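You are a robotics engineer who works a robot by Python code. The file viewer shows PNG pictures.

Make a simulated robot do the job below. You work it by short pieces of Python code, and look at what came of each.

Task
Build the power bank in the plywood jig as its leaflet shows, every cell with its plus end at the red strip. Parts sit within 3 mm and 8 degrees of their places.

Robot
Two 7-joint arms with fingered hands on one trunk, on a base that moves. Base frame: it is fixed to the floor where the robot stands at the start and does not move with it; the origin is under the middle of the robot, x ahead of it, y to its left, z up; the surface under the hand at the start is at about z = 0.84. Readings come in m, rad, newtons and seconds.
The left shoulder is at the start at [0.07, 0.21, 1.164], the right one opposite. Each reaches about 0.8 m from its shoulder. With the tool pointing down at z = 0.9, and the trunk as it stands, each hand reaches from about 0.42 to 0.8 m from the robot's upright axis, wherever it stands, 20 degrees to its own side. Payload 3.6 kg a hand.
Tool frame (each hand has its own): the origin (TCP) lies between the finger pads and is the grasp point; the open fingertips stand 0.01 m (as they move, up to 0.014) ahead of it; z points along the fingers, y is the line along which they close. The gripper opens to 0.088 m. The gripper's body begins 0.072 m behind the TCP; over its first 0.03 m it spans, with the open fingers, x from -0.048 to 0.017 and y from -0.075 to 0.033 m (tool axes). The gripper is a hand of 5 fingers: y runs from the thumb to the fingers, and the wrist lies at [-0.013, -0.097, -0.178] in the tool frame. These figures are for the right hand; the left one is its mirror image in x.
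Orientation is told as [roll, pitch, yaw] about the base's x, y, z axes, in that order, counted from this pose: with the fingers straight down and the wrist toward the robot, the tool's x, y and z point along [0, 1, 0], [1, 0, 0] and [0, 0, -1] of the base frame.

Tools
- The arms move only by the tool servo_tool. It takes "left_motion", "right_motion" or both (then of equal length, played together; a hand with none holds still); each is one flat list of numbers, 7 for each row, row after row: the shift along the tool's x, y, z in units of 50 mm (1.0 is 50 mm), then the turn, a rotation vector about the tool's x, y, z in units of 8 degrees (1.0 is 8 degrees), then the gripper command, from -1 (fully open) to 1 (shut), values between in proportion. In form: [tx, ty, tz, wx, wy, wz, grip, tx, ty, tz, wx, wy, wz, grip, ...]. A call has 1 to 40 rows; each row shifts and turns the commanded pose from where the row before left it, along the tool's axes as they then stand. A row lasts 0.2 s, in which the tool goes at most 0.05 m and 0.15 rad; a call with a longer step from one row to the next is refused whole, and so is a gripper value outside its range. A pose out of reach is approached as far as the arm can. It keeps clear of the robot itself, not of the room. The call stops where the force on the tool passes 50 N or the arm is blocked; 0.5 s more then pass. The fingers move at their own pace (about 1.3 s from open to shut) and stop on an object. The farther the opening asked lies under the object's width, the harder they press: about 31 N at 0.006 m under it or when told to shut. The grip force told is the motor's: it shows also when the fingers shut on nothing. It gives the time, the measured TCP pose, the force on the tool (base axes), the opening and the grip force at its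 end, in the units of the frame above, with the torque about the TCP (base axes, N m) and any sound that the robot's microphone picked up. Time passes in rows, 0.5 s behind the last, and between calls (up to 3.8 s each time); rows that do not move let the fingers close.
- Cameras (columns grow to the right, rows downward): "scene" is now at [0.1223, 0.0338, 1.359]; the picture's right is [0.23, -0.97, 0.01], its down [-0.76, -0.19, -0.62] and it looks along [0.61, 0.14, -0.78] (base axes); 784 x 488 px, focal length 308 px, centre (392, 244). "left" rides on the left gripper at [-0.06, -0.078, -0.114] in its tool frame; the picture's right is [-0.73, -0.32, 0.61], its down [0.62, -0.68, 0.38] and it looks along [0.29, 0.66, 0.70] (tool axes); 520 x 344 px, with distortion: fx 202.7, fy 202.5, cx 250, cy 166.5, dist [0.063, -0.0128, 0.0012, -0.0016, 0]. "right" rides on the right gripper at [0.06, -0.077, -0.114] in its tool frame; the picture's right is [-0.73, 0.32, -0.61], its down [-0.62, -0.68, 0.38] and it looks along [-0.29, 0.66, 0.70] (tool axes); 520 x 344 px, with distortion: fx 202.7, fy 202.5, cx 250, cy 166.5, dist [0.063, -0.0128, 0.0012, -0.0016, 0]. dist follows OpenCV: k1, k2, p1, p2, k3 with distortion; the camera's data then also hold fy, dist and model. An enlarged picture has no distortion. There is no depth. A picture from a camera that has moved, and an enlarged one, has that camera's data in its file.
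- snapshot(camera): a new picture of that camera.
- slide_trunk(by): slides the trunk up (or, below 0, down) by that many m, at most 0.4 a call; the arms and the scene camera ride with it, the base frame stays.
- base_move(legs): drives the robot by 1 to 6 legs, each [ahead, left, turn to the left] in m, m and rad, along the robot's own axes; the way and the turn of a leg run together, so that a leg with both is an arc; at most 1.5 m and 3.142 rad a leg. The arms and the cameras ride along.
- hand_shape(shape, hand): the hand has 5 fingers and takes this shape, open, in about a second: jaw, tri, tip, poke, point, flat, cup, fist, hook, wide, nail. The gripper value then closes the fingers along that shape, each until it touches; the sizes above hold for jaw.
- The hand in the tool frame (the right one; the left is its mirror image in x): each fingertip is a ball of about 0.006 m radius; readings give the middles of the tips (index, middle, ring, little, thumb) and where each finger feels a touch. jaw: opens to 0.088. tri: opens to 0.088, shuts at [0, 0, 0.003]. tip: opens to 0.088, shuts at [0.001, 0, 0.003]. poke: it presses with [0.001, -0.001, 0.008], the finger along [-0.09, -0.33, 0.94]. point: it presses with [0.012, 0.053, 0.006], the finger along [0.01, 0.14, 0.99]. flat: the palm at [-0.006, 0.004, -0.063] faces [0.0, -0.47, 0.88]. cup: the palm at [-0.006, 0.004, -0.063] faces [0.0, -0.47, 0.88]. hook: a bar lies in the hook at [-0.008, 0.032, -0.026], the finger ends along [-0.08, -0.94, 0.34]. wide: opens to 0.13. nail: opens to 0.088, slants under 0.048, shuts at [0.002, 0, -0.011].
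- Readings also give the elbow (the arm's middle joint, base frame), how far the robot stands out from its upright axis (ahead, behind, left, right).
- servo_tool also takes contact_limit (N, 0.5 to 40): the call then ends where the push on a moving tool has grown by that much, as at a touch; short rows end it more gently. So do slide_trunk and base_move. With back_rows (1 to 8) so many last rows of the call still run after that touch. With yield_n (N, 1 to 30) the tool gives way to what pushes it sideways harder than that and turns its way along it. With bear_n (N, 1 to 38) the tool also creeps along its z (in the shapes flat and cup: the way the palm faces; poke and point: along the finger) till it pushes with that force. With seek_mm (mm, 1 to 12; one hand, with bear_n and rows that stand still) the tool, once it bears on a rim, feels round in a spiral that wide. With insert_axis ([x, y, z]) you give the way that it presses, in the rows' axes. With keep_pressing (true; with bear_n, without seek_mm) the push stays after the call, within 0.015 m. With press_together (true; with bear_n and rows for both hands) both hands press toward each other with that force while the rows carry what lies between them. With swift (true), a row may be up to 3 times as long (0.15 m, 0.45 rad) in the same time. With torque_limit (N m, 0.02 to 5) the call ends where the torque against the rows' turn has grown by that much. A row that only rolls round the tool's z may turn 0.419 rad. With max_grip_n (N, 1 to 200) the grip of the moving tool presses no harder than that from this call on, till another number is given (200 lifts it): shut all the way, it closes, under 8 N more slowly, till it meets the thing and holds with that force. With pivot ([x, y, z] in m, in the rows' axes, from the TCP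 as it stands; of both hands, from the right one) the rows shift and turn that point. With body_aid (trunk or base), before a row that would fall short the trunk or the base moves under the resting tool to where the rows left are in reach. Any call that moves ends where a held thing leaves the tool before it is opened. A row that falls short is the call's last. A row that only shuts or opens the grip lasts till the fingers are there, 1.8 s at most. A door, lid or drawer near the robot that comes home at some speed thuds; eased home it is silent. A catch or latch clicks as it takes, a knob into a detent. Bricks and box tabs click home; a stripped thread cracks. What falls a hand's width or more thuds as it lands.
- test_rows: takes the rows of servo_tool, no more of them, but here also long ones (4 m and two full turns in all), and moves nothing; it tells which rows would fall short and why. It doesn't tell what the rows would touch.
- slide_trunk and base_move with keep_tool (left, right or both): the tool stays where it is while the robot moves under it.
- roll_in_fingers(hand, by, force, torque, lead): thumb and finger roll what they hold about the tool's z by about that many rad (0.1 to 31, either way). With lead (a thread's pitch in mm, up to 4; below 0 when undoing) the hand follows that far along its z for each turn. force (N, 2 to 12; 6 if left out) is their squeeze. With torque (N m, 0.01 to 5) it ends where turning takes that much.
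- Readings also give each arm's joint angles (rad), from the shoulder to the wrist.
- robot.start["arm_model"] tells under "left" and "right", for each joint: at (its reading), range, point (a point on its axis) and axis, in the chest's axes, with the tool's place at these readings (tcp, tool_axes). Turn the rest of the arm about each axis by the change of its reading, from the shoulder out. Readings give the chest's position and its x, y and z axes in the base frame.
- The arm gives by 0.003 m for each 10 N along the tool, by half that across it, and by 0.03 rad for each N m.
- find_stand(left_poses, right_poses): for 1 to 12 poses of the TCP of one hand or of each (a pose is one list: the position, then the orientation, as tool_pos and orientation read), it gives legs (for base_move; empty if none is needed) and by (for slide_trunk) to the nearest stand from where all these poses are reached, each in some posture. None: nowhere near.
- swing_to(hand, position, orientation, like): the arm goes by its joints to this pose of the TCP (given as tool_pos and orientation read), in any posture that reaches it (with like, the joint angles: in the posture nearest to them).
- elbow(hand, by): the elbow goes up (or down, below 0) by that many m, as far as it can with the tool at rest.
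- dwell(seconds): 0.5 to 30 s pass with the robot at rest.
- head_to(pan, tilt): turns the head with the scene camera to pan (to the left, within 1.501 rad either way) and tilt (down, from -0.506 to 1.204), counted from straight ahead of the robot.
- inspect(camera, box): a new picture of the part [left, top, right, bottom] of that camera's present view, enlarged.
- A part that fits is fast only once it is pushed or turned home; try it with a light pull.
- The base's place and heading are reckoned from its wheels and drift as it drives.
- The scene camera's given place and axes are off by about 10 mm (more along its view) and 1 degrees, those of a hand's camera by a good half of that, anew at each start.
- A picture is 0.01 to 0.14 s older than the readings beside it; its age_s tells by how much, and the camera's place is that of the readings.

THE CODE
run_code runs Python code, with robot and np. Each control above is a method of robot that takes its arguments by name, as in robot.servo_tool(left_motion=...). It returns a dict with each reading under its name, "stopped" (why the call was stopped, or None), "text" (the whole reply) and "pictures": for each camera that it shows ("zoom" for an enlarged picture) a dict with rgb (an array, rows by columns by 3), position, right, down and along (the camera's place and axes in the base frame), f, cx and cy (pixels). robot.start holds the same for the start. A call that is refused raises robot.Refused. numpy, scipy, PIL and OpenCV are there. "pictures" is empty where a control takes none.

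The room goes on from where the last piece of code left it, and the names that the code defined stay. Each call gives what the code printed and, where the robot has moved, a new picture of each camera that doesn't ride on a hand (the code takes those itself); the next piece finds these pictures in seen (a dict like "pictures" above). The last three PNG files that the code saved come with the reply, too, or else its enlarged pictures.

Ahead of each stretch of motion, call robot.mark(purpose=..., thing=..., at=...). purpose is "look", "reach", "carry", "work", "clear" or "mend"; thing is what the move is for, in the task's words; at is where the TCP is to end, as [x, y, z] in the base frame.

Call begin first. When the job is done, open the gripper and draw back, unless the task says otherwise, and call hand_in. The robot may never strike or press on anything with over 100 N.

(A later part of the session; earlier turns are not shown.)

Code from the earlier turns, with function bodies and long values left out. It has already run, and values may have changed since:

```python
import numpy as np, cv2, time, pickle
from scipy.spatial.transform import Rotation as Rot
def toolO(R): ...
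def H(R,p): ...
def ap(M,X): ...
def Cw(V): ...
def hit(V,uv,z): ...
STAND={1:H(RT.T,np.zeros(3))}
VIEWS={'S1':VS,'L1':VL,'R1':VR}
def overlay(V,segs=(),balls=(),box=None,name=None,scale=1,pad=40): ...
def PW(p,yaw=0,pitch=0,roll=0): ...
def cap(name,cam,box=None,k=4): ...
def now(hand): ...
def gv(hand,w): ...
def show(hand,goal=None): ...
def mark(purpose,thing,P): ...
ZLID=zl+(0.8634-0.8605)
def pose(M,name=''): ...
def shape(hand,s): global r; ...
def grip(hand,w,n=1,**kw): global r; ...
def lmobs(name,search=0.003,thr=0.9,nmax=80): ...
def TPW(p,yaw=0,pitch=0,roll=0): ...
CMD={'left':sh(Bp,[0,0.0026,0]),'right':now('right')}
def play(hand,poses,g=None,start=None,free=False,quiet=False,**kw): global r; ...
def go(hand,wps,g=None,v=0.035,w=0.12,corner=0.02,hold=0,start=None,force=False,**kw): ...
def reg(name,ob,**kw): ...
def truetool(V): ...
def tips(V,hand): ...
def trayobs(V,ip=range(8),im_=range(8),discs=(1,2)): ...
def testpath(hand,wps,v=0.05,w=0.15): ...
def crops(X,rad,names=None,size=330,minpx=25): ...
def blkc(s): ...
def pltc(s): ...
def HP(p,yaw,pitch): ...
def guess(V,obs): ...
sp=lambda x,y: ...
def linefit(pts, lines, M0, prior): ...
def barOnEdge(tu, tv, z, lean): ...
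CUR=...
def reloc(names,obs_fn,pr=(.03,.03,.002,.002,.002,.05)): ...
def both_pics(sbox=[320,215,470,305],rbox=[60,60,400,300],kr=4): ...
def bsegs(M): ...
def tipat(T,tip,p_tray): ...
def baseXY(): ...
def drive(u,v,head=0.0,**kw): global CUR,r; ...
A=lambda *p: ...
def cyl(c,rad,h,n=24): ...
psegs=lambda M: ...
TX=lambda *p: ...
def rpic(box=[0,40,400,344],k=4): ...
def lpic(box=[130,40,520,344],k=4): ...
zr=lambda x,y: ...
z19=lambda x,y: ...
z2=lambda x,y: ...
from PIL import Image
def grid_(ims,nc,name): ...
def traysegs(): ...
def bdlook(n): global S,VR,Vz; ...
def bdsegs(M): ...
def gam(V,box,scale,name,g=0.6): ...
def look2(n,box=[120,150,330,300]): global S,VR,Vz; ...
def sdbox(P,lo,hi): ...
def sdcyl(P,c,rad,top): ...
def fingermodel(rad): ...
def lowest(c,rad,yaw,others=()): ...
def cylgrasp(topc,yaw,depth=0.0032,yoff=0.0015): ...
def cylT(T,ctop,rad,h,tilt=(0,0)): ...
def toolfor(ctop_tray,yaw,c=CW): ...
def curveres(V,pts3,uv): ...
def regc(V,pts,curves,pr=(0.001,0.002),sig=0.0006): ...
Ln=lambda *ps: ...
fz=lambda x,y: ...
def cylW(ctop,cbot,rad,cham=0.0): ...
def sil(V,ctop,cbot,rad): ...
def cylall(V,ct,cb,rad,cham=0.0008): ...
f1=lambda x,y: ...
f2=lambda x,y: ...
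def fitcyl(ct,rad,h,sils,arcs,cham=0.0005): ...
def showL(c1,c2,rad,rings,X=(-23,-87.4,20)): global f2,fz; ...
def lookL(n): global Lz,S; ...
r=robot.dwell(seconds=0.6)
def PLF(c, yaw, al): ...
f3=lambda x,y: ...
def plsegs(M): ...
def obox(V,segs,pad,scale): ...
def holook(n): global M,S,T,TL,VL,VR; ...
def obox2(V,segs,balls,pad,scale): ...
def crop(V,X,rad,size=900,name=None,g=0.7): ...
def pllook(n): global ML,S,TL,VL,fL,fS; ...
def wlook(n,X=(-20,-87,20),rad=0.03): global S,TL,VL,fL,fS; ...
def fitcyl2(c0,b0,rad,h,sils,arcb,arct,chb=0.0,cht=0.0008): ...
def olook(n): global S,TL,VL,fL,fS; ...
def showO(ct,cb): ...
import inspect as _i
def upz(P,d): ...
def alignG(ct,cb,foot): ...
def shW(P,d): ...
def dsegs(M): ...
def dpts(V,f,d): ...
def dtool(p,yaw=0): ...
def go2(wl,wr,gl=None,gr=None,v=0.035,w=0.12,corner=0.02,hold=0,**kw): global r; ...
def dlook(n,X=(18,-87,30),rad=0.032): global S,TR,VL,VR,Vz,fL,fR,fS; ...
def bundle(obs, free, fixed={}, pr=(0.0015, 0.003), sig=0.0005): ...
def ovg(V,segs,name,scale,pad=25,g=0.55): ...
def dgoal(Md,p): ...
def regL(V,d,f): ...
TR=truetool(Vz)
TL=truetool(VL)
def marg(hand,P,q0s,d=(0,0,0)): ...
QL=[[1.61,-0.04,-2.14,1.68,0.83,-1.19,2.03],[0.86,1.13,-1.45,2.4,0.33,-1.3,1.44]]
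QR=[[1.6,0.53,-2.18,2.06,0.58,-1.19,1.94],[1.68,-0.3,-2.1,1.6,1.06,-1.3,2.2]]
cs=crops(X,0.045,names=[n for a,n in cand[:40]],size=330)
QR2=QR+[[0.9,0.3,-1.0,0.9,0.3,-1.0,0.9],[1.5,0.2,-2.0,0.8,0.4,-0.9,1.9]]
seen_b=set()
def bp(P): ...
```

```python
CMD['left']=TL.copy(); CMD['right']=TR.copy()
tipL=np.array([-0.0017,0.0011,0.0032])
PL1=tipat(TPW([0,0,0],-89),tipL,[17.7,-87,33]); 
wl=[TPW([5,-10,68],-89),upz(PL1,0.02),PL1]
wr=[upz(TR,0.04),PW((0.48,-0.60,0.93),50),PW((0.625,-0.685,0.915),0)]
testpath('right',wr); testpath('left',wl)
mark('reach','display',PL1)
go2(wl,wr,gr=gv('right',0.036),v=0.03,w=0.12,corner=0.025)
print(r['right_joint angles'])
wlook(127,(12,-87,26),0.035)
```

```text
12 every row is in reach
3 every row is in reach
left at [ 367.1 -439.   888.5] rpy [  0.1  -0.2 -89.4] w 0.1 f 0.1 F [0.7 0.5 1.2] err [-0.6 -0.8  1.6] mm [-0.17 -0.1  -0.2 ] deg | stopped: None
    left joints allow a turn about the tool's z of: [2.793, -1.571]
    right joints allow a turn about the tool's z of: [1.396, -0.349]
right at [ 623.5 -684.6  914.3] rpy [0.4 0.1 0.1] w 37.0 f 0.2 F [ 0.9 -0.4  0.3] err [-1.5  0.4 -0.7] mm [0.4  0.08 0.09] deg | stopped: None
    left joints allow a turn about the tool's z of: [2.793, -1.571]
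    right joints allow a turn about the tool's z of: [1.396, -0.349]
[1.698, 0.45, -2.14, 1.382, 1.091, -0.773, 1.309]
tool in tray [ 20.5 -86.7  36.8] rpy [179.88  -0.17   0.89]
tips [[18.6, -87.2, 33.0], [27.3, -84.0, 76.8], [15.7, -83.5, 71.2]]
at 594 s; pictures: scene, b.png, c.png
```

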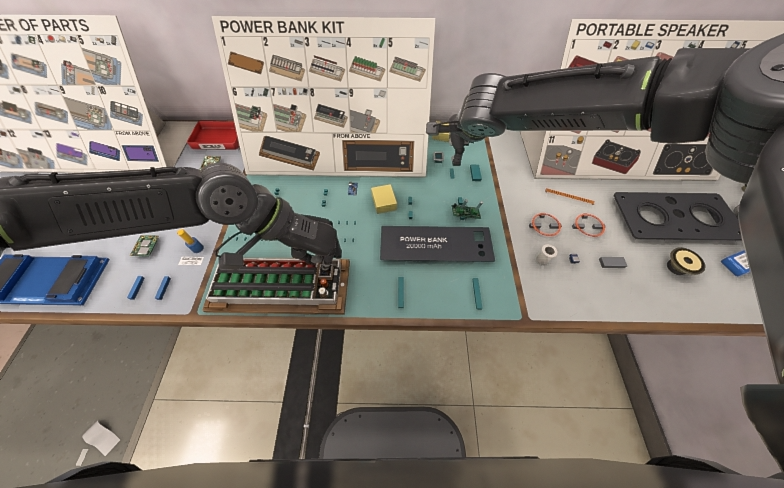

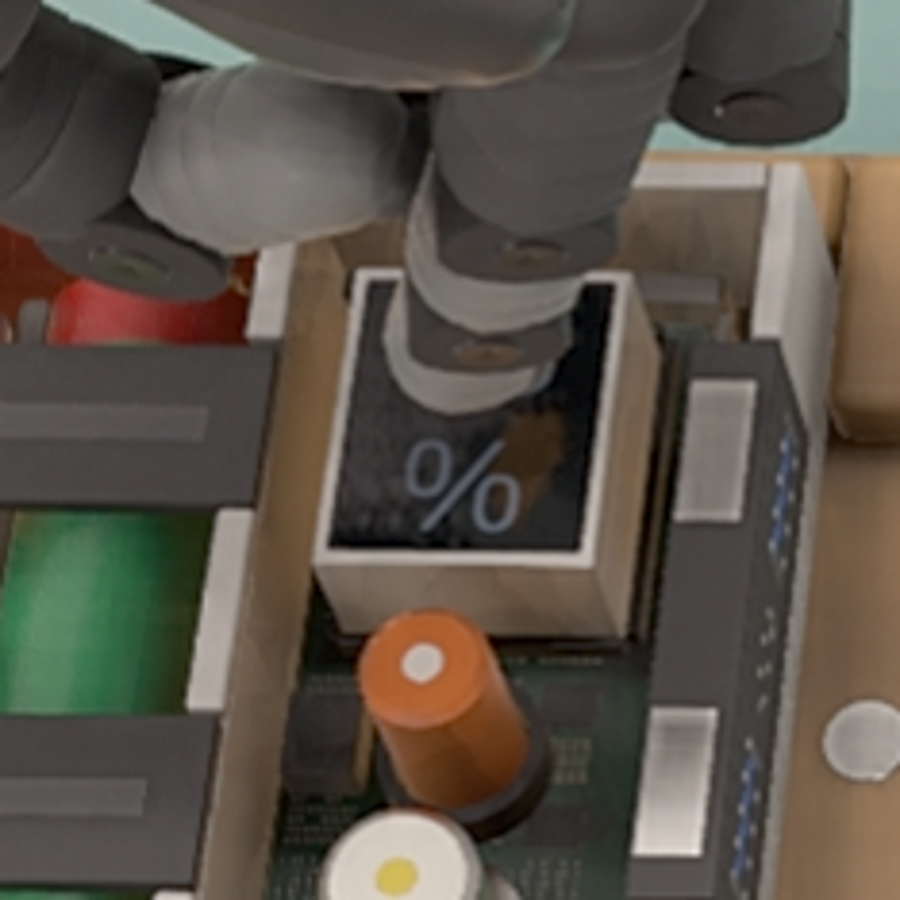

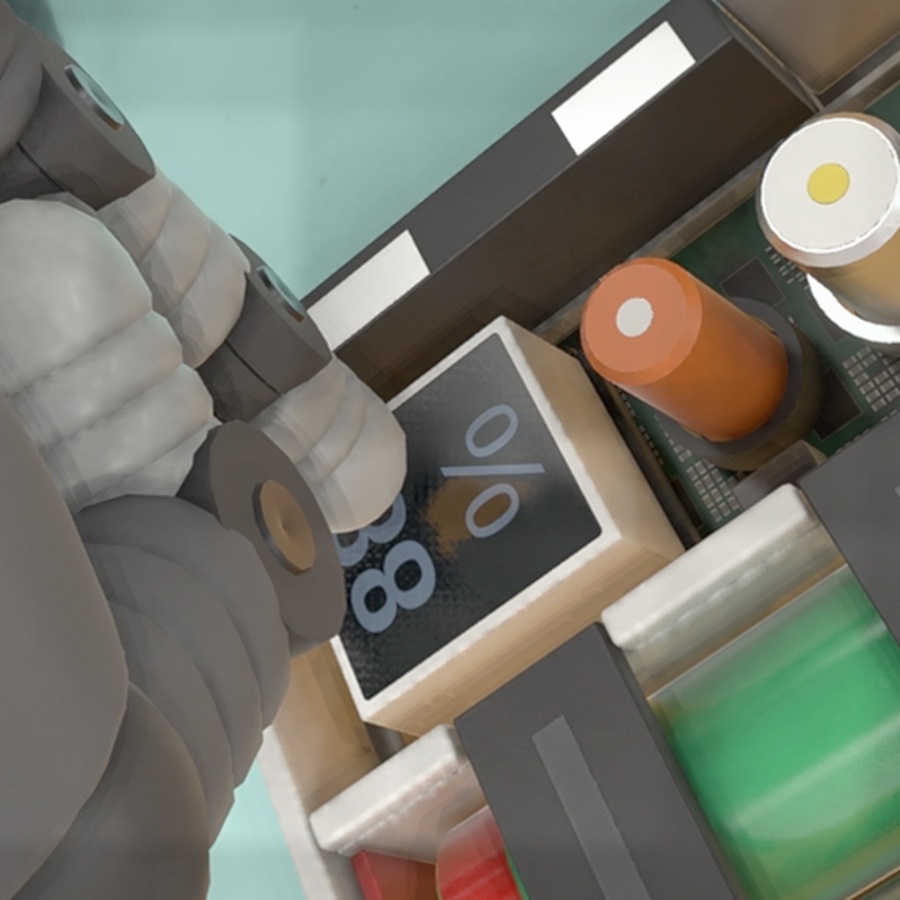

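```python
P0=CMD['left'].copy()
ps=[shW(P0,(-0.5*min(1,z/3),0.8*min(1,z/3),-z)) for z in [1.2,2.8,4.2,5.2,6.0,6.8,7.6,8.3,9.0,9.7,10.4,11.1]]
mark('work','display',ps[-1])
play('left',ps,contact_limit=10)
wlook(128,(12,-87,26),0.035)
```

```text
left at [ 365.1 -438.7  881.1] rpy [  0.1  -0.2 -89.2] w 0.1 f 0.0 F [-0.3 -1.1  2.4] err [-2.  -1.4  5.3] mm [-0.23 -0.1  -0.09] deg | stopped: stopped in row 12 (left hand): the force on the tool changed by as much as was asked; the commanded pose now lies on the row's line, as far along as the tool got
    left_touch: [[-0.0042, 0.0042, 0.0093], -, -, -, -]
    left joints allow a turn about the tool's z of: [2.793, -1.571]
    heard: snap
    stopped in row 12 (left hand): the force on the tool changed by as much as was asked; the commanded pose now lies on the row's line, as far along as the tool got
tool in tray [ 20.  -85.8  31. ] rpy [179.78  -0.1    0.95]
tips [[18.1, -86.3, 27.2], [26.9, -83.0, 71.0], [15.3, -82.5, 65.4]]
at 598 s; pictures: scene, b.png, c.png
```

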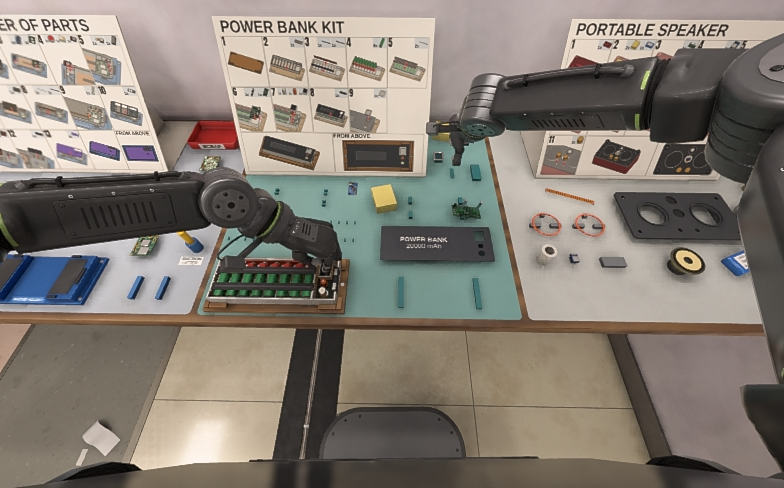

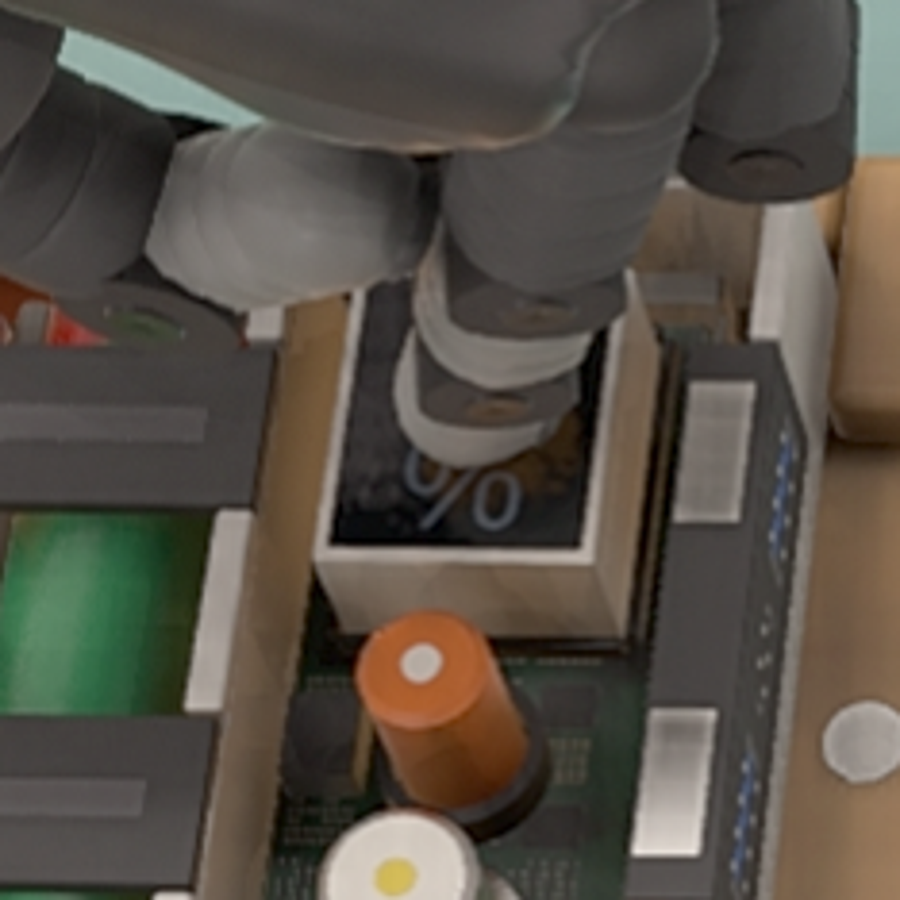

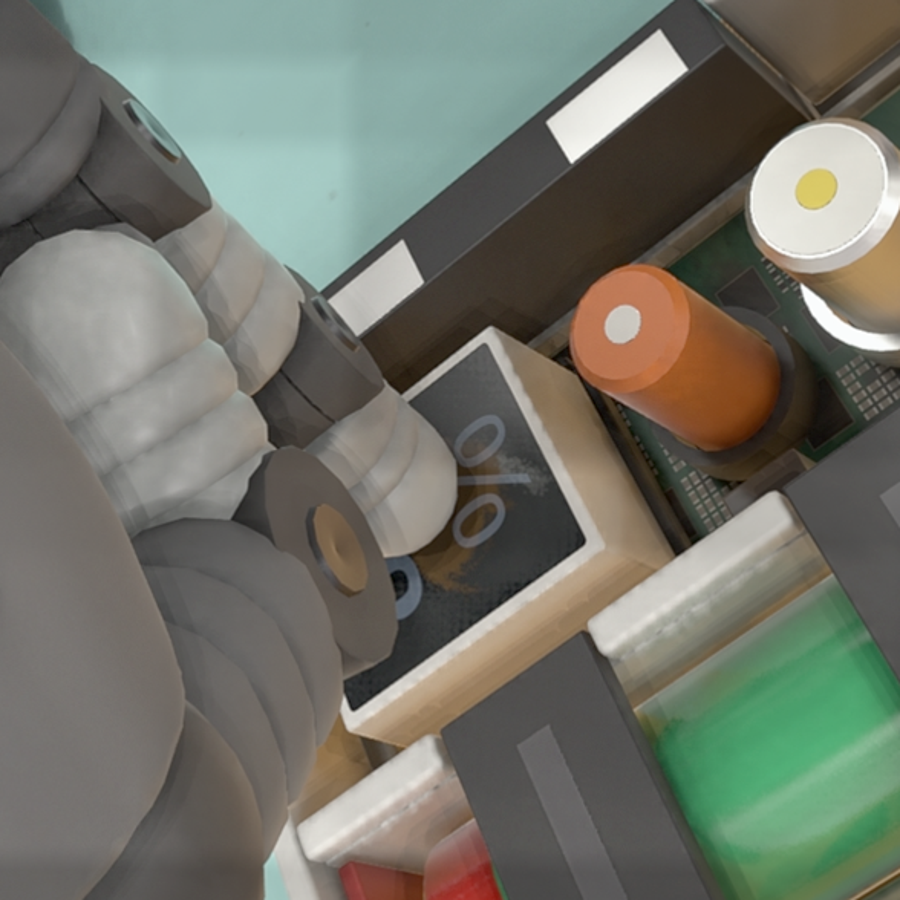

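```python
S=cap('S129','scene',[190,170,520,335],6); reg('S129',lmobs('S129')+trayobs(S,(),(),(1,2)))
Sl=cap('S129l','scene',[372,215,502,275],6); Sl['dx']=S['dx'].copy()
print(Sl['img'].shape)
I=Image.fromarray(np.clip((Sl['img']/255.)**0.7*255,0,255).astype(np.uint8)); I.resize((I.width*2,I.height*2),Image.BICUBIC).save('a.png')
cs=crops(np.array([0.446,-0.55,0.849]),0.05,size=400,minpx=150); print(len(cs)); grid_(cs[-12:],4,'b.png')
```

```text
reg S129 24 mrad med 0.16 max 0.70 dx [ 0.4 -0.   0.4 -0.6  0.4 -0.4]
(488, 784, 3)
57
at 598 s; pictures: a.png, b.png
```

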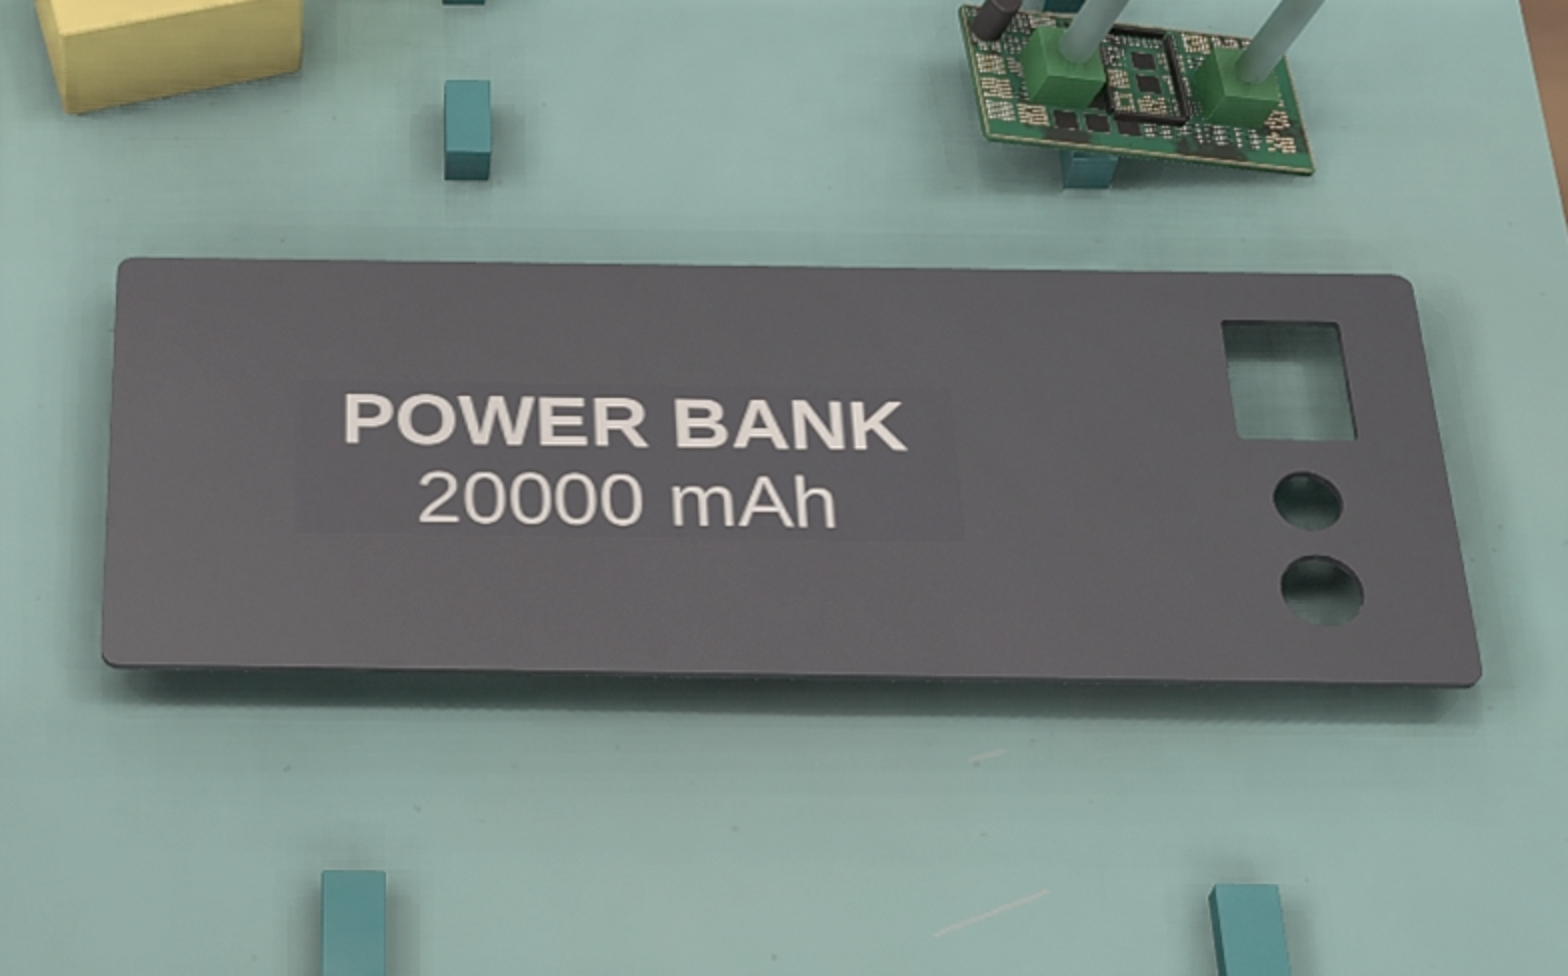

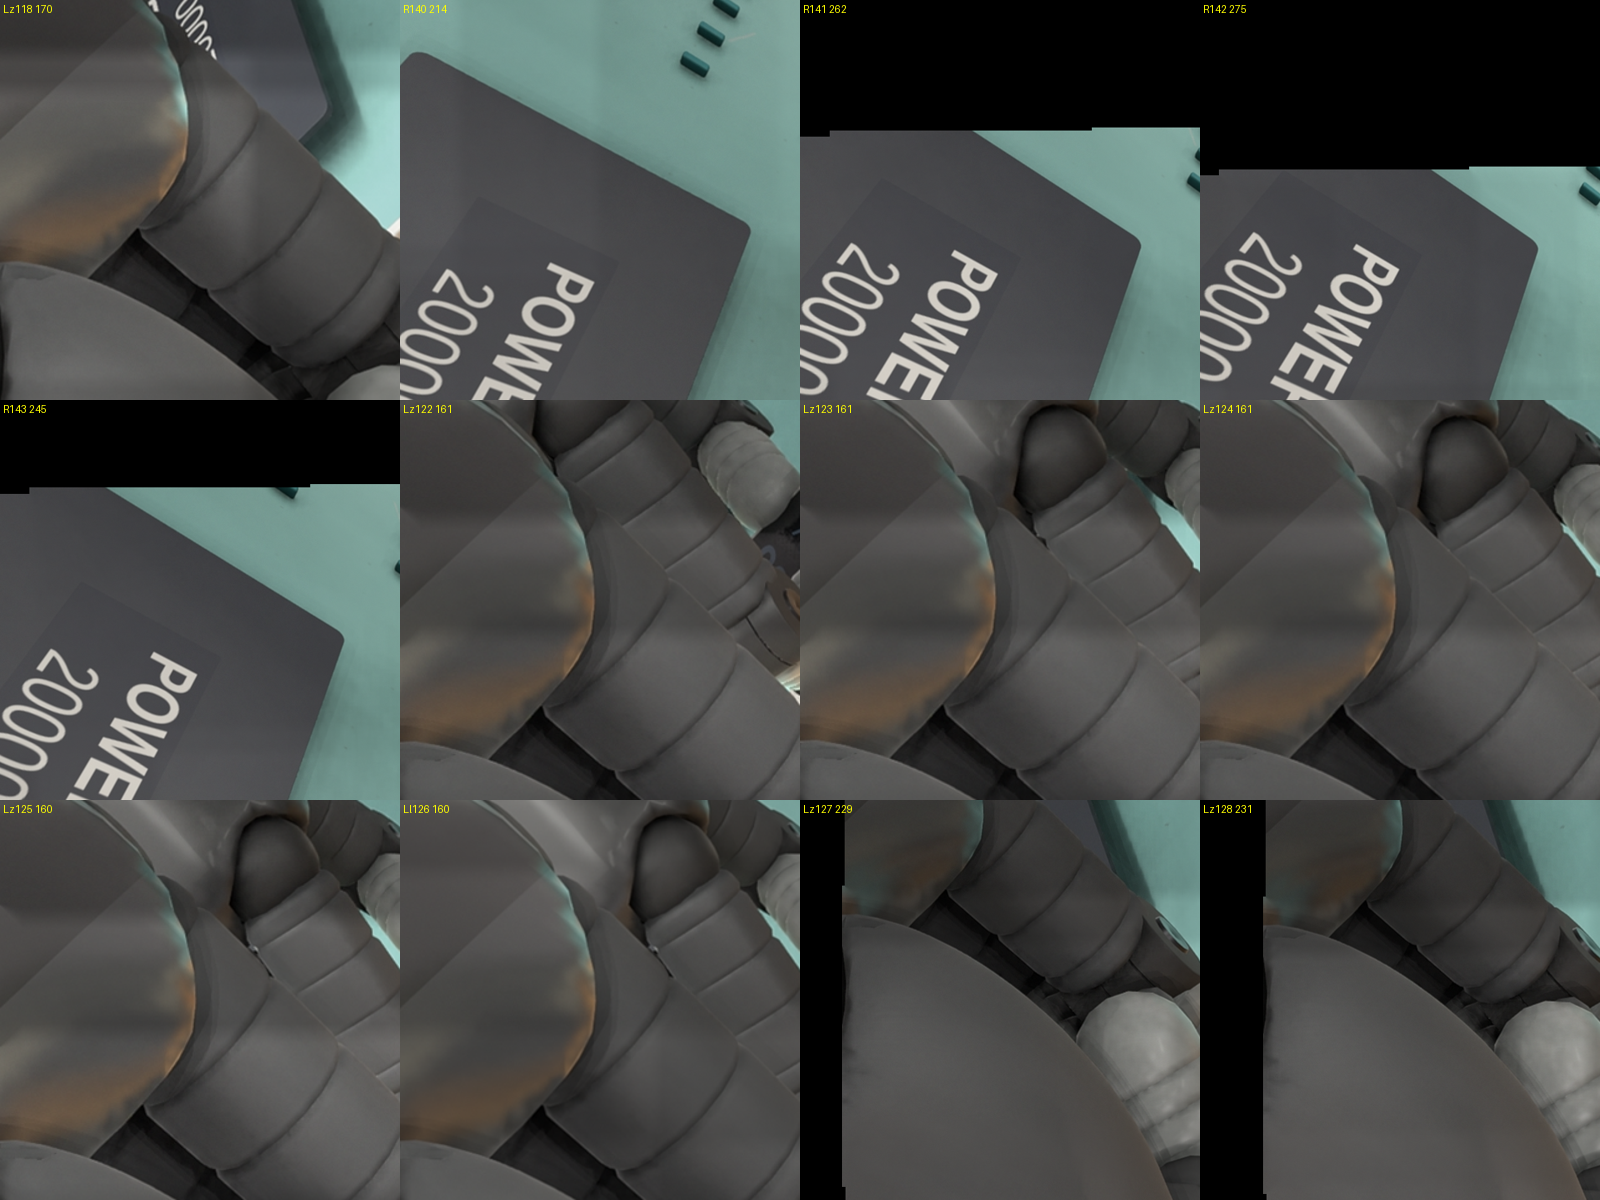

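```python
f2=lambda x,y:np.array([(x+.5)/2-.5,(y+.5)/2-.5])
h=lambda x,y:hit(Sl,f2(x,y),ZLID)
E={k:[h(*p) for p in v] for k,v in dict(far=[(135,257),(1390,274)],left=[(118,272),(102,652)],near=[(125,662),(1460,683)],right=[(1413,288),(1481,668)]).items()}
for k in E: print(k,np.round(np.array(E[k])*1000,1).tolist())
cu=np.mean([p[0] for p in E['far']+E['near']]); cv=np.mean([p[1] for p in E['left']+E['right']])
d=(E['far'][0]-E['far'][1])+(E['near'][0]-E['near'][1]); yaw=np.arctan2(-d[0],d[1])
LID=H(Rot.from_euler('z',yaw).as_matrix(),np.array([cu,cv,ZLID])); pose(LID,'lid')
Li=np.linalg.inv(LID)
for k in E: print(k,np.round(ap(Li,np.array(E[k]))*1000,1).tolist())
print('sq',np.round(ap(Li,np.array([h(*p) for p in [(1221,321),(1340,322),(1358,439),(1238,438)]]))*1000,1).tolist())
print('round',np.round(ap(Li,np.array([h(*p) for p in [(1308,501),(1322,590),(1273,498),(1343,505),(1281,588),(1364,593)]]))*1000,1).tolist())
print('text',np.round(ap(Li,np.array([h(*p) for p in [(345,394),(345,442),(906,450),(904,402),(419,521),(835,527)]]))*1000,1).tolist())
```

```text
far [[481.1, -539.4, 851.0], [480.5, -754.7, 851.0]]
left [[477.9, -536.6, 851.0], [403.3, -536.4, 851.0]]
near [[401.5, -540.1, 851.0], [400.6, -753.9, 851.0]]
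right [[477.6, -758.2, 851.0], [403.4, -757.7, 851.0]]
lid [ 440.9 -647.2  851. ] rpy [ 0.    0.   -0.19]
far [[39.8, 108.0, 0.0], [39.9, -107.3, 0.0]]
left [[36.6, 110.8, 0.0], [-38.0, 110.7, 0.0]]
near [[-39.8, 106.9, 0.0], [-39.9, -106.8, 0.0]]
right [[37.1, -110.8, 0.0], [-37.1, -110.6, 0.0]]
sq [[29.7, -77.2, 0.0], [29.8, -97.4, 0.0], [6.2, -97.1, 0.0], [6.1, -77.1, 0.0]]
round [[-6.1, -87.1, 0.0], [-23.1, -87.1, 0.0], [-5.6, -81.4, 0.0], [-6.8, -92.8, 0.0], [-22.8, -80.5, 0.0], [-23.5, -93.8, 0.0]]
text [[12.3, 71.8, 0.0], [2.7, 71.7, 0.0], [2.7, -21.6, 0.0], [12.3, -22.0, 0.0], [-12.5, 59.5, 0.0], [-12.5, -8.8, 0.0]]
at 598 s; pictures: none, as the robot has not moved
```

```python
mark('clear','display',upz(CMD['left'],0.07))
l0,r0=now('left'),now('right')
r=robot.slide_trunk(by=0.07); print(r['stopped'],[l for l in r['text'].split('\n') if 'heard' in l or 'chest pos' in l])
CMD['left']=now('left'); CMD['right']=now('right'); show('left'); show('right')
GL=LID@PW((0,0,0.0005),0); pose(GL,'GL')
HL=upz(GL,0.03)
testpath('left',[PW((0.41,-0.55,0.935),-45),HL,GL])
testpath('left',[PW((0.41,-0.55,0.935),-45),HL,upz(GL,0.05),TPW([0,0,50],0),TPW([0,0,24],0)])
S=cap('S130','scene',[190,170,520,335],6); reg('S130',lmobs('S130')+trayobs(S,(),(),(1,2)))
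St=cap('S130t','scene',[205,235,365,335],6); St['dx']=S['dx'].copy(); I=Image.fromarray(np.clip((St['img']/255.)**0.7*255,0,255).astype(np.uint8)); I.resize((int(I.width*1.6),int(I.height*1.6)),Image.BICUBIC).save('a.png')
```

```text
None ['chest position: [0.1518, -0.5487, 1.2693]']
left at [ 364.1 -437.3  949.4] rpy [  0.1  -0.1 -89.2] w 0.1 f 0.0 F [-0.1  1.1 -0.5] | stopped: None
right at [ 623.5 -684.6  984. ] rpy [ 0.2  0.1 -0.1] w 37.0 f 0.1 F [-0.6  0.5  0.1] | stopped: None
GL [ 440.9 -647.2  851.5] rpy [180.     0.    89.81]
11 every row is in reach
18 every row is in reach
reg S130 50 mrad med 0.10 max 1.87 dx [ 0.1 -0.1  0.5 -0.9  0.7 -0.5]
at 599 s; pictures: scene, a.png
```

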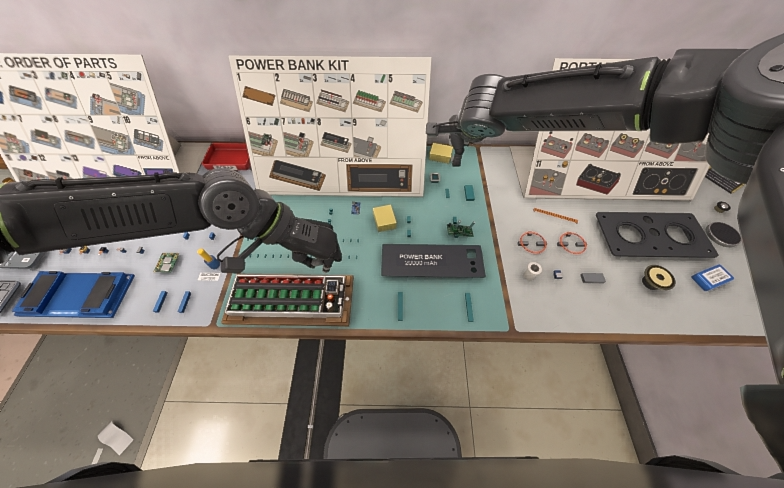

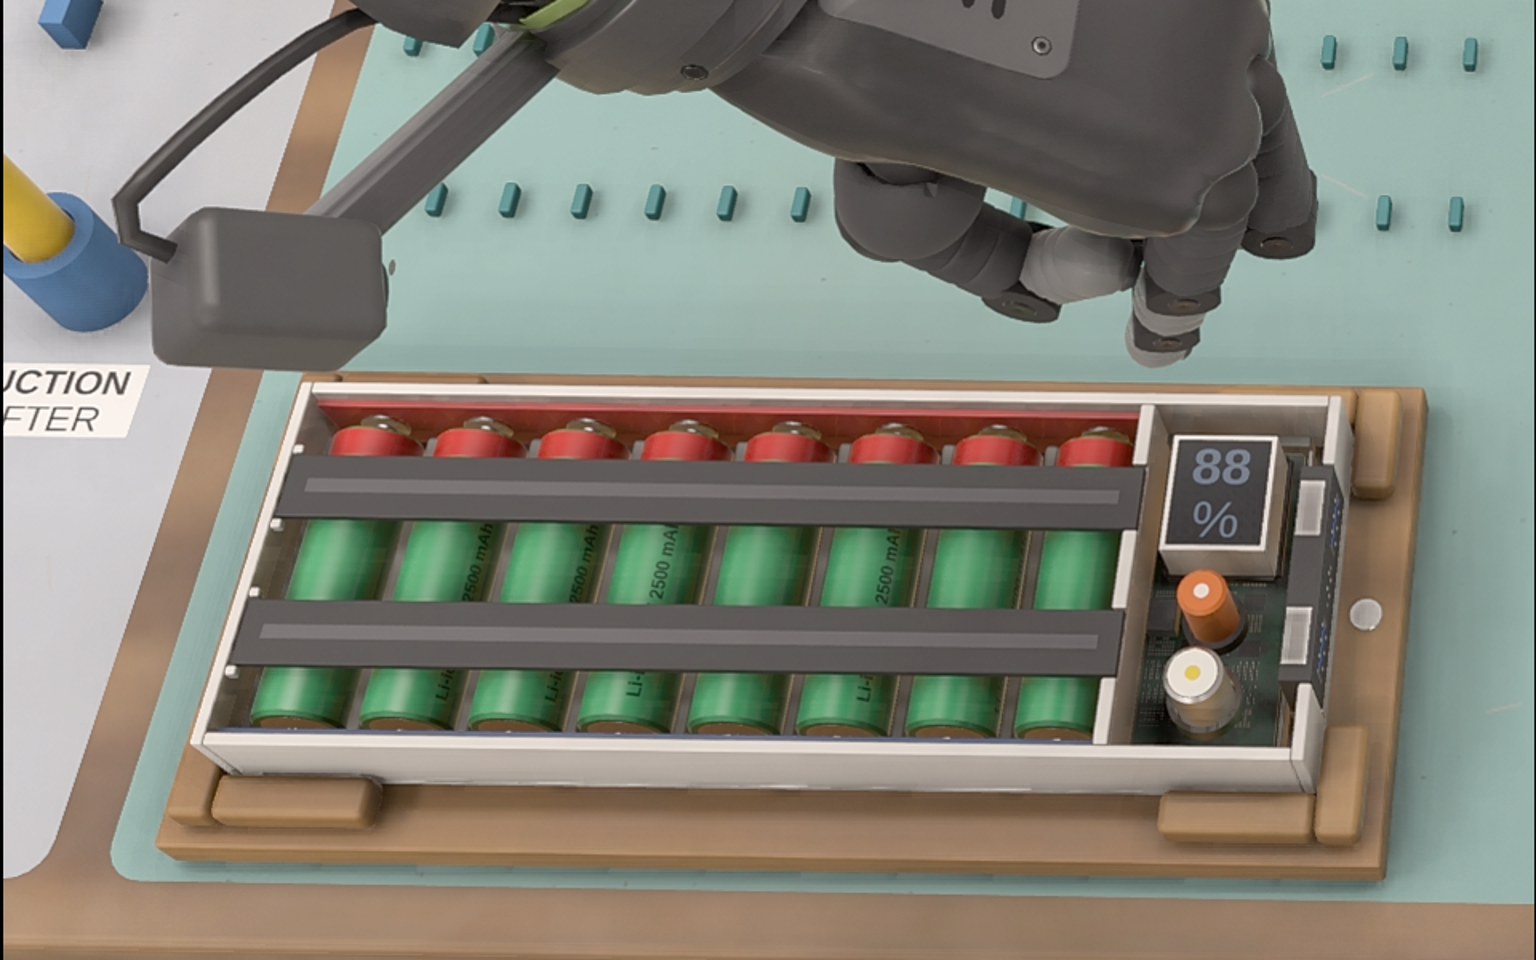

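```python
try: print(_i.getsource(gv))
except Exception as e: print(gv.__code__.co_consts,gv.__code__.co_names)
mark('reach','lid',GL)
shape('left','wide')
print(gv('left',0.096))
g96=1-2*0.096/0.13
go('left',[PW((0.41,-0.55,0.93),-45),upz(GL,0.028)],g=g96,v=0.03,w=0.12,corner=0.04)
print(r['left_fingertips'],r['left_joint angles'])
VL=lpic(); TL=truetool(VL); pose(TL,'left')
S=cap('S131','scene',[190,170,520,335],6); reg('S131',lmobs('S131')+trayobs(S,(),(),(1,2)))
def circ(c,rad,n=40): a=np.linspace(0,2*np.pi,n); return np.c_[c[0]+rad*np.cos(a),c[1]+rad*np.sin(a),np.full(n,c[2])]
def lsegs(M):
    sq=np.array([[29.8,-77.1,0],[29.8,-97.3,0],[6.1,-97.3,0],[6.1,-77.1,0],[29.8,-77.1,0]])/1000
    o=np.array([[39.85,110.75,0],[39.85,-110.75,0],[-39.85,-110.75,0],[-39.85,110.75,0],[39.85,110.75,0]])/1000
    oo=np.vstack([np.linspace(a,b,12) for a,b in zip(o,o[1:])])
    return [ap(M,oo),ap(M,sq),ap(M,circ((-0.0061,-0.0871,0),0.0057)),ap(M,circ((-0.0231,-0.0871,0),0.0067))]
tp=tips(VL,'left'); print(np.round(ap(np.linalg.inv(LID),tp)*1000,1).tolist())
overlay(VL,segs=lsegs(LID),balls=[(t,0.006) for t in tp],box=[0,0,VL['img'].shape[1],VL['img'].shape[0]],scale=0.9,name='a.png')
overlay(S,segs=lsegs(LID),balls=[(t,0.006) for t in tp],scale=1.8,pad=90,name='b.png')
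```

```text
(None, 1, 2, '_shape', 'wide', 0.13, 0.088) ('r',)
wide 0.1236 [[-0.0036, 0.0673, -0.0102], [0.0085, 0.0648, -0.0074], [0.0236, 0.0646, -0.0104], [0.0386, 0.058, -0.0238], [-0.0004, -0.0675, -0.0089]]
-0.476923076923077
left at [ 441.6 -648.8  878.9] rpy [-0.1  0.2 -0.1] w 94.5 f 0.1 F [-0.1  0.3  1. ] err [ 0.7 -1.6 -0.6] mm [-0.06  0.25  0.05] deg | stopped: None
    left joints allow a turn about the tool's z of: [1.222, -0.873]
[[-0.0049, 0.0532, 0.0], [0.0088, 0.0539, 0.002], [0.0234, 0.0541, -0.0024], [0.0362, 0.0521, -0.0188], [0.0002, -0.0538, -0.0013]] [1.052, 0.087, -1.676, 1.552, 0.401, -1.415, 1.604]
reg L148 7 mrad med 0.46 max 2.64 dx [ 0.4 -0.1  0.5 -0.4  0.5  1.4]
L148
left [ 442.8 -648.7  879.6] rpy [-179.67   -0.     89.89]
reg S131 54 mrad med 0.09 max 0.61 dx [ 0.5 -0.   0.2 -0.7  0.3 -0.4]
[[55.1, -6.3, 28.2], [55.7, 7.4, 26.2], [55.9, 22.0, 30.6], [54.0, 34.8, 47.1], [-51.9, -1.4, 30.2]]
at 604 s; pictures: scene, a.png, b.png
```

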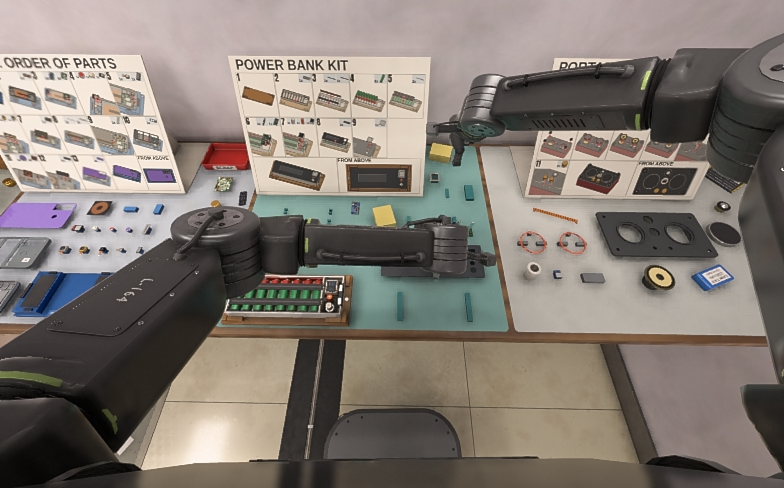

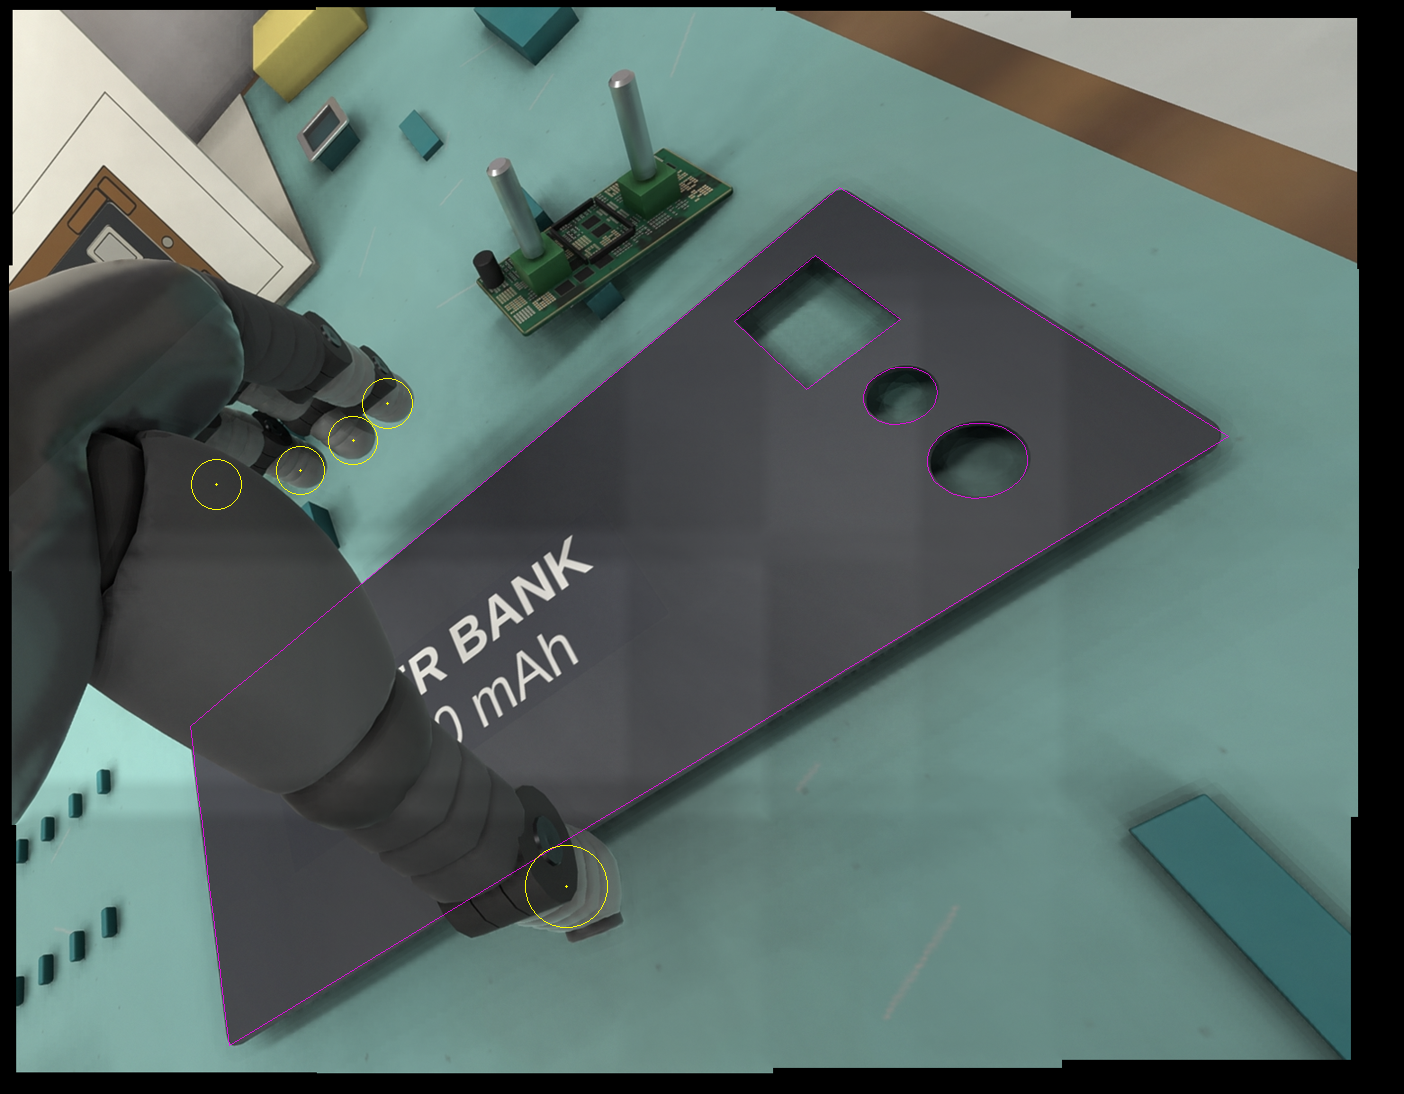

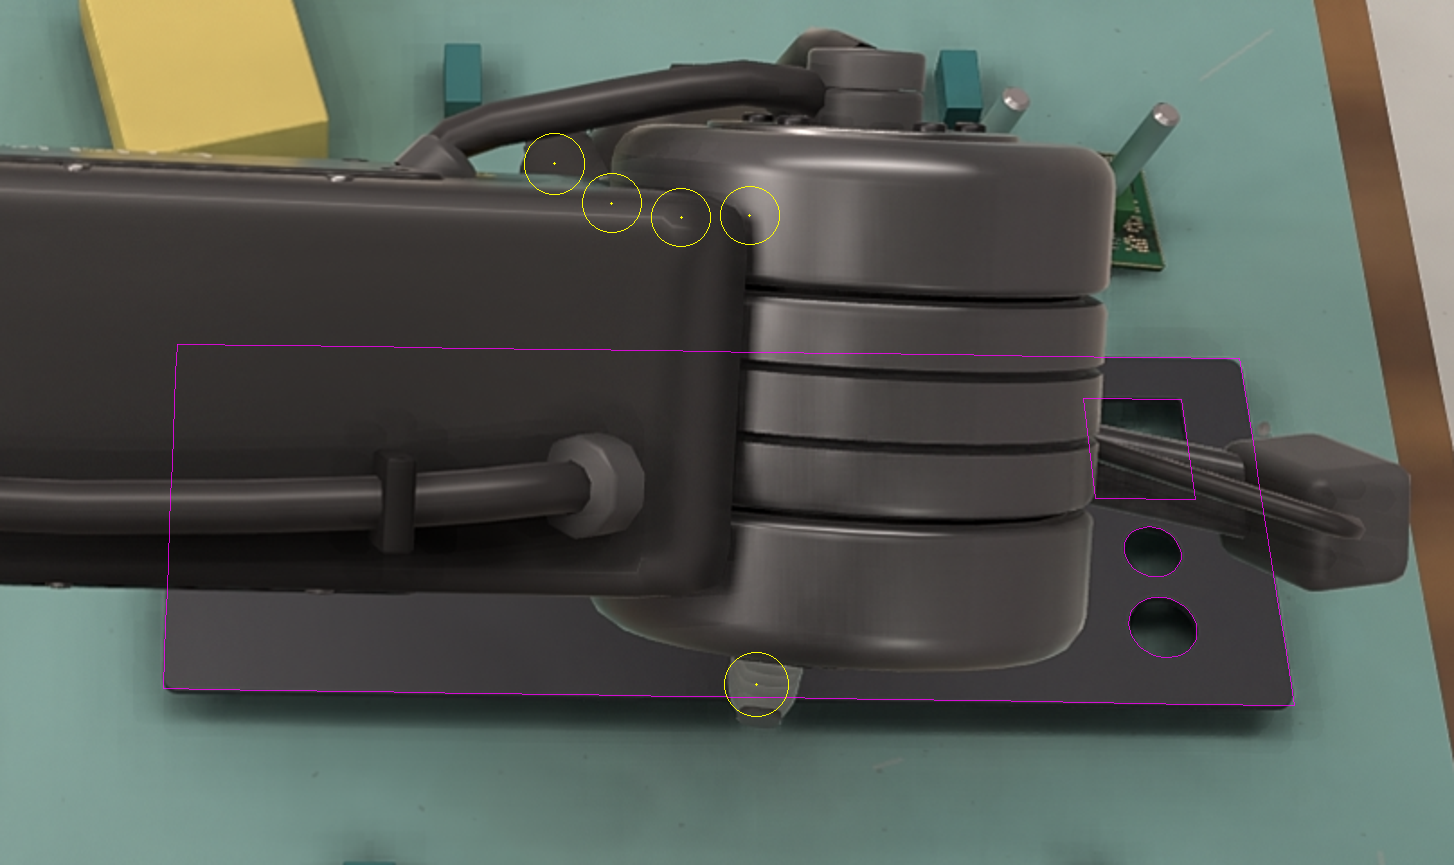

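```python
CMD['left']=TL.copy()
GL=LID@PW((0,0.001,0.001),0)
go('left',[upz(GL,0.012),GL],v=0.007,corner=0.004,contact_limit=3.5)
VL=lpic(); TL=truetool(VL); print(np.round(ap(np.linalg.inv(LID),tips(VL,'left'))*1000,1).tolist(), r['left_joint angles'])
```

```text
left at [ 440.8 -645.1  851.4] rpy [ 0.1 -0.2 -0.1] w 94.5 f 0.0 F [ 0.3  0.6 -0.7] err [-0.1  1.1 -0.6] mm [ 0.11 -0.21  0.05] deg | stopped: None
    left joints allow a turn about the tool's z of: [1.222, -0.873]
reg L149 6 mrad med 0.15 max 4.18 dx [-0.5 -0.7  0.2 -0.6 -1.4 -1.6]
L149
[[53.7, -2.3, 0.8], [54.4, 11.4, -1.2], [54.6, 26.0, 3.2], [52.5, 38.8, 19.6], [-53.3, 2.8, 2.0]] [1.065, 0.079, -1.77, 1.504, 0.396, -1.344, 1.676]
at 606 s; pictures: scene, 4100_zoom.png, 4101_zoom.png, 4102_zoom.png
```

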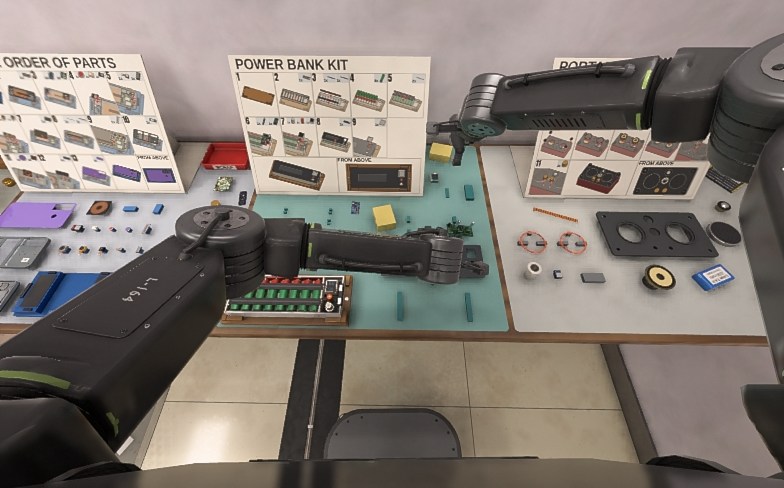

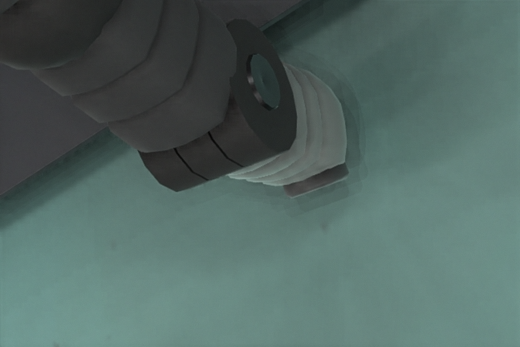

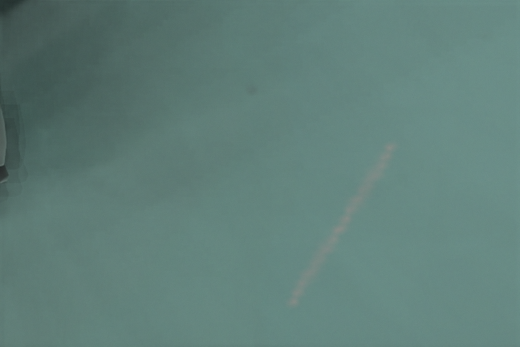

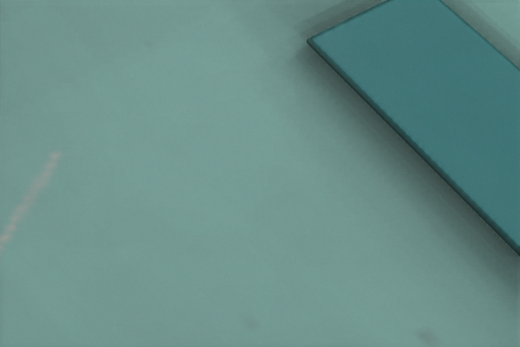

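```python
grip('left',None,max_grip_n=8)
VL=lpic(); TL=truetool(VL); tp=tips(VL,'left'); print(np.round(ap(np.linalg.inv(LID),tp)*1000,1).tolist())
overlay(VL,segs=lsegs(LID),balls=[(t,0.006) for t in tp],box=[0,0,VL['img'].shape[1],VL['img'].shape[0]],scale=0.9,name='a.png')
```

```text
left at [ 440.9 -644.9  851.4] rpy [ 0.1 -0.2 -0.1] w 81.7 f 5.1 F [ 0.7 -0.8 -0.4] | stopped: None
    left_touch: [-, [0.0084, 0.0334, 0.0032], [0.0231, 0.0329, 0.0008], -, [0.0005, -0.047, 0.0003]]
    left joints allow a turn about the tool's z of: [1.222, -0.873]
    tips [[-5.3, 45.4, 3.7], [9.4, 38.0, 2.8], [23.7, 37.7, 0.0], [35.8, 48.6, -16.1], [0.5, -53.0, 0.4]]
reg L150 6 mrad med 0.18 max 3.96 dx [-0.7 -0.7  0.4 -0.8 -1.9 -2. ]
L150
[[46.0, -2.3, -2.9], [38.6, 12.4, -2.0], [38.3, 26.7, 0.8], [49.2, 38.8, 16.9], [-52.4, 3.5, 0.3]]
at 607 s; pictures: scene, a.png
```

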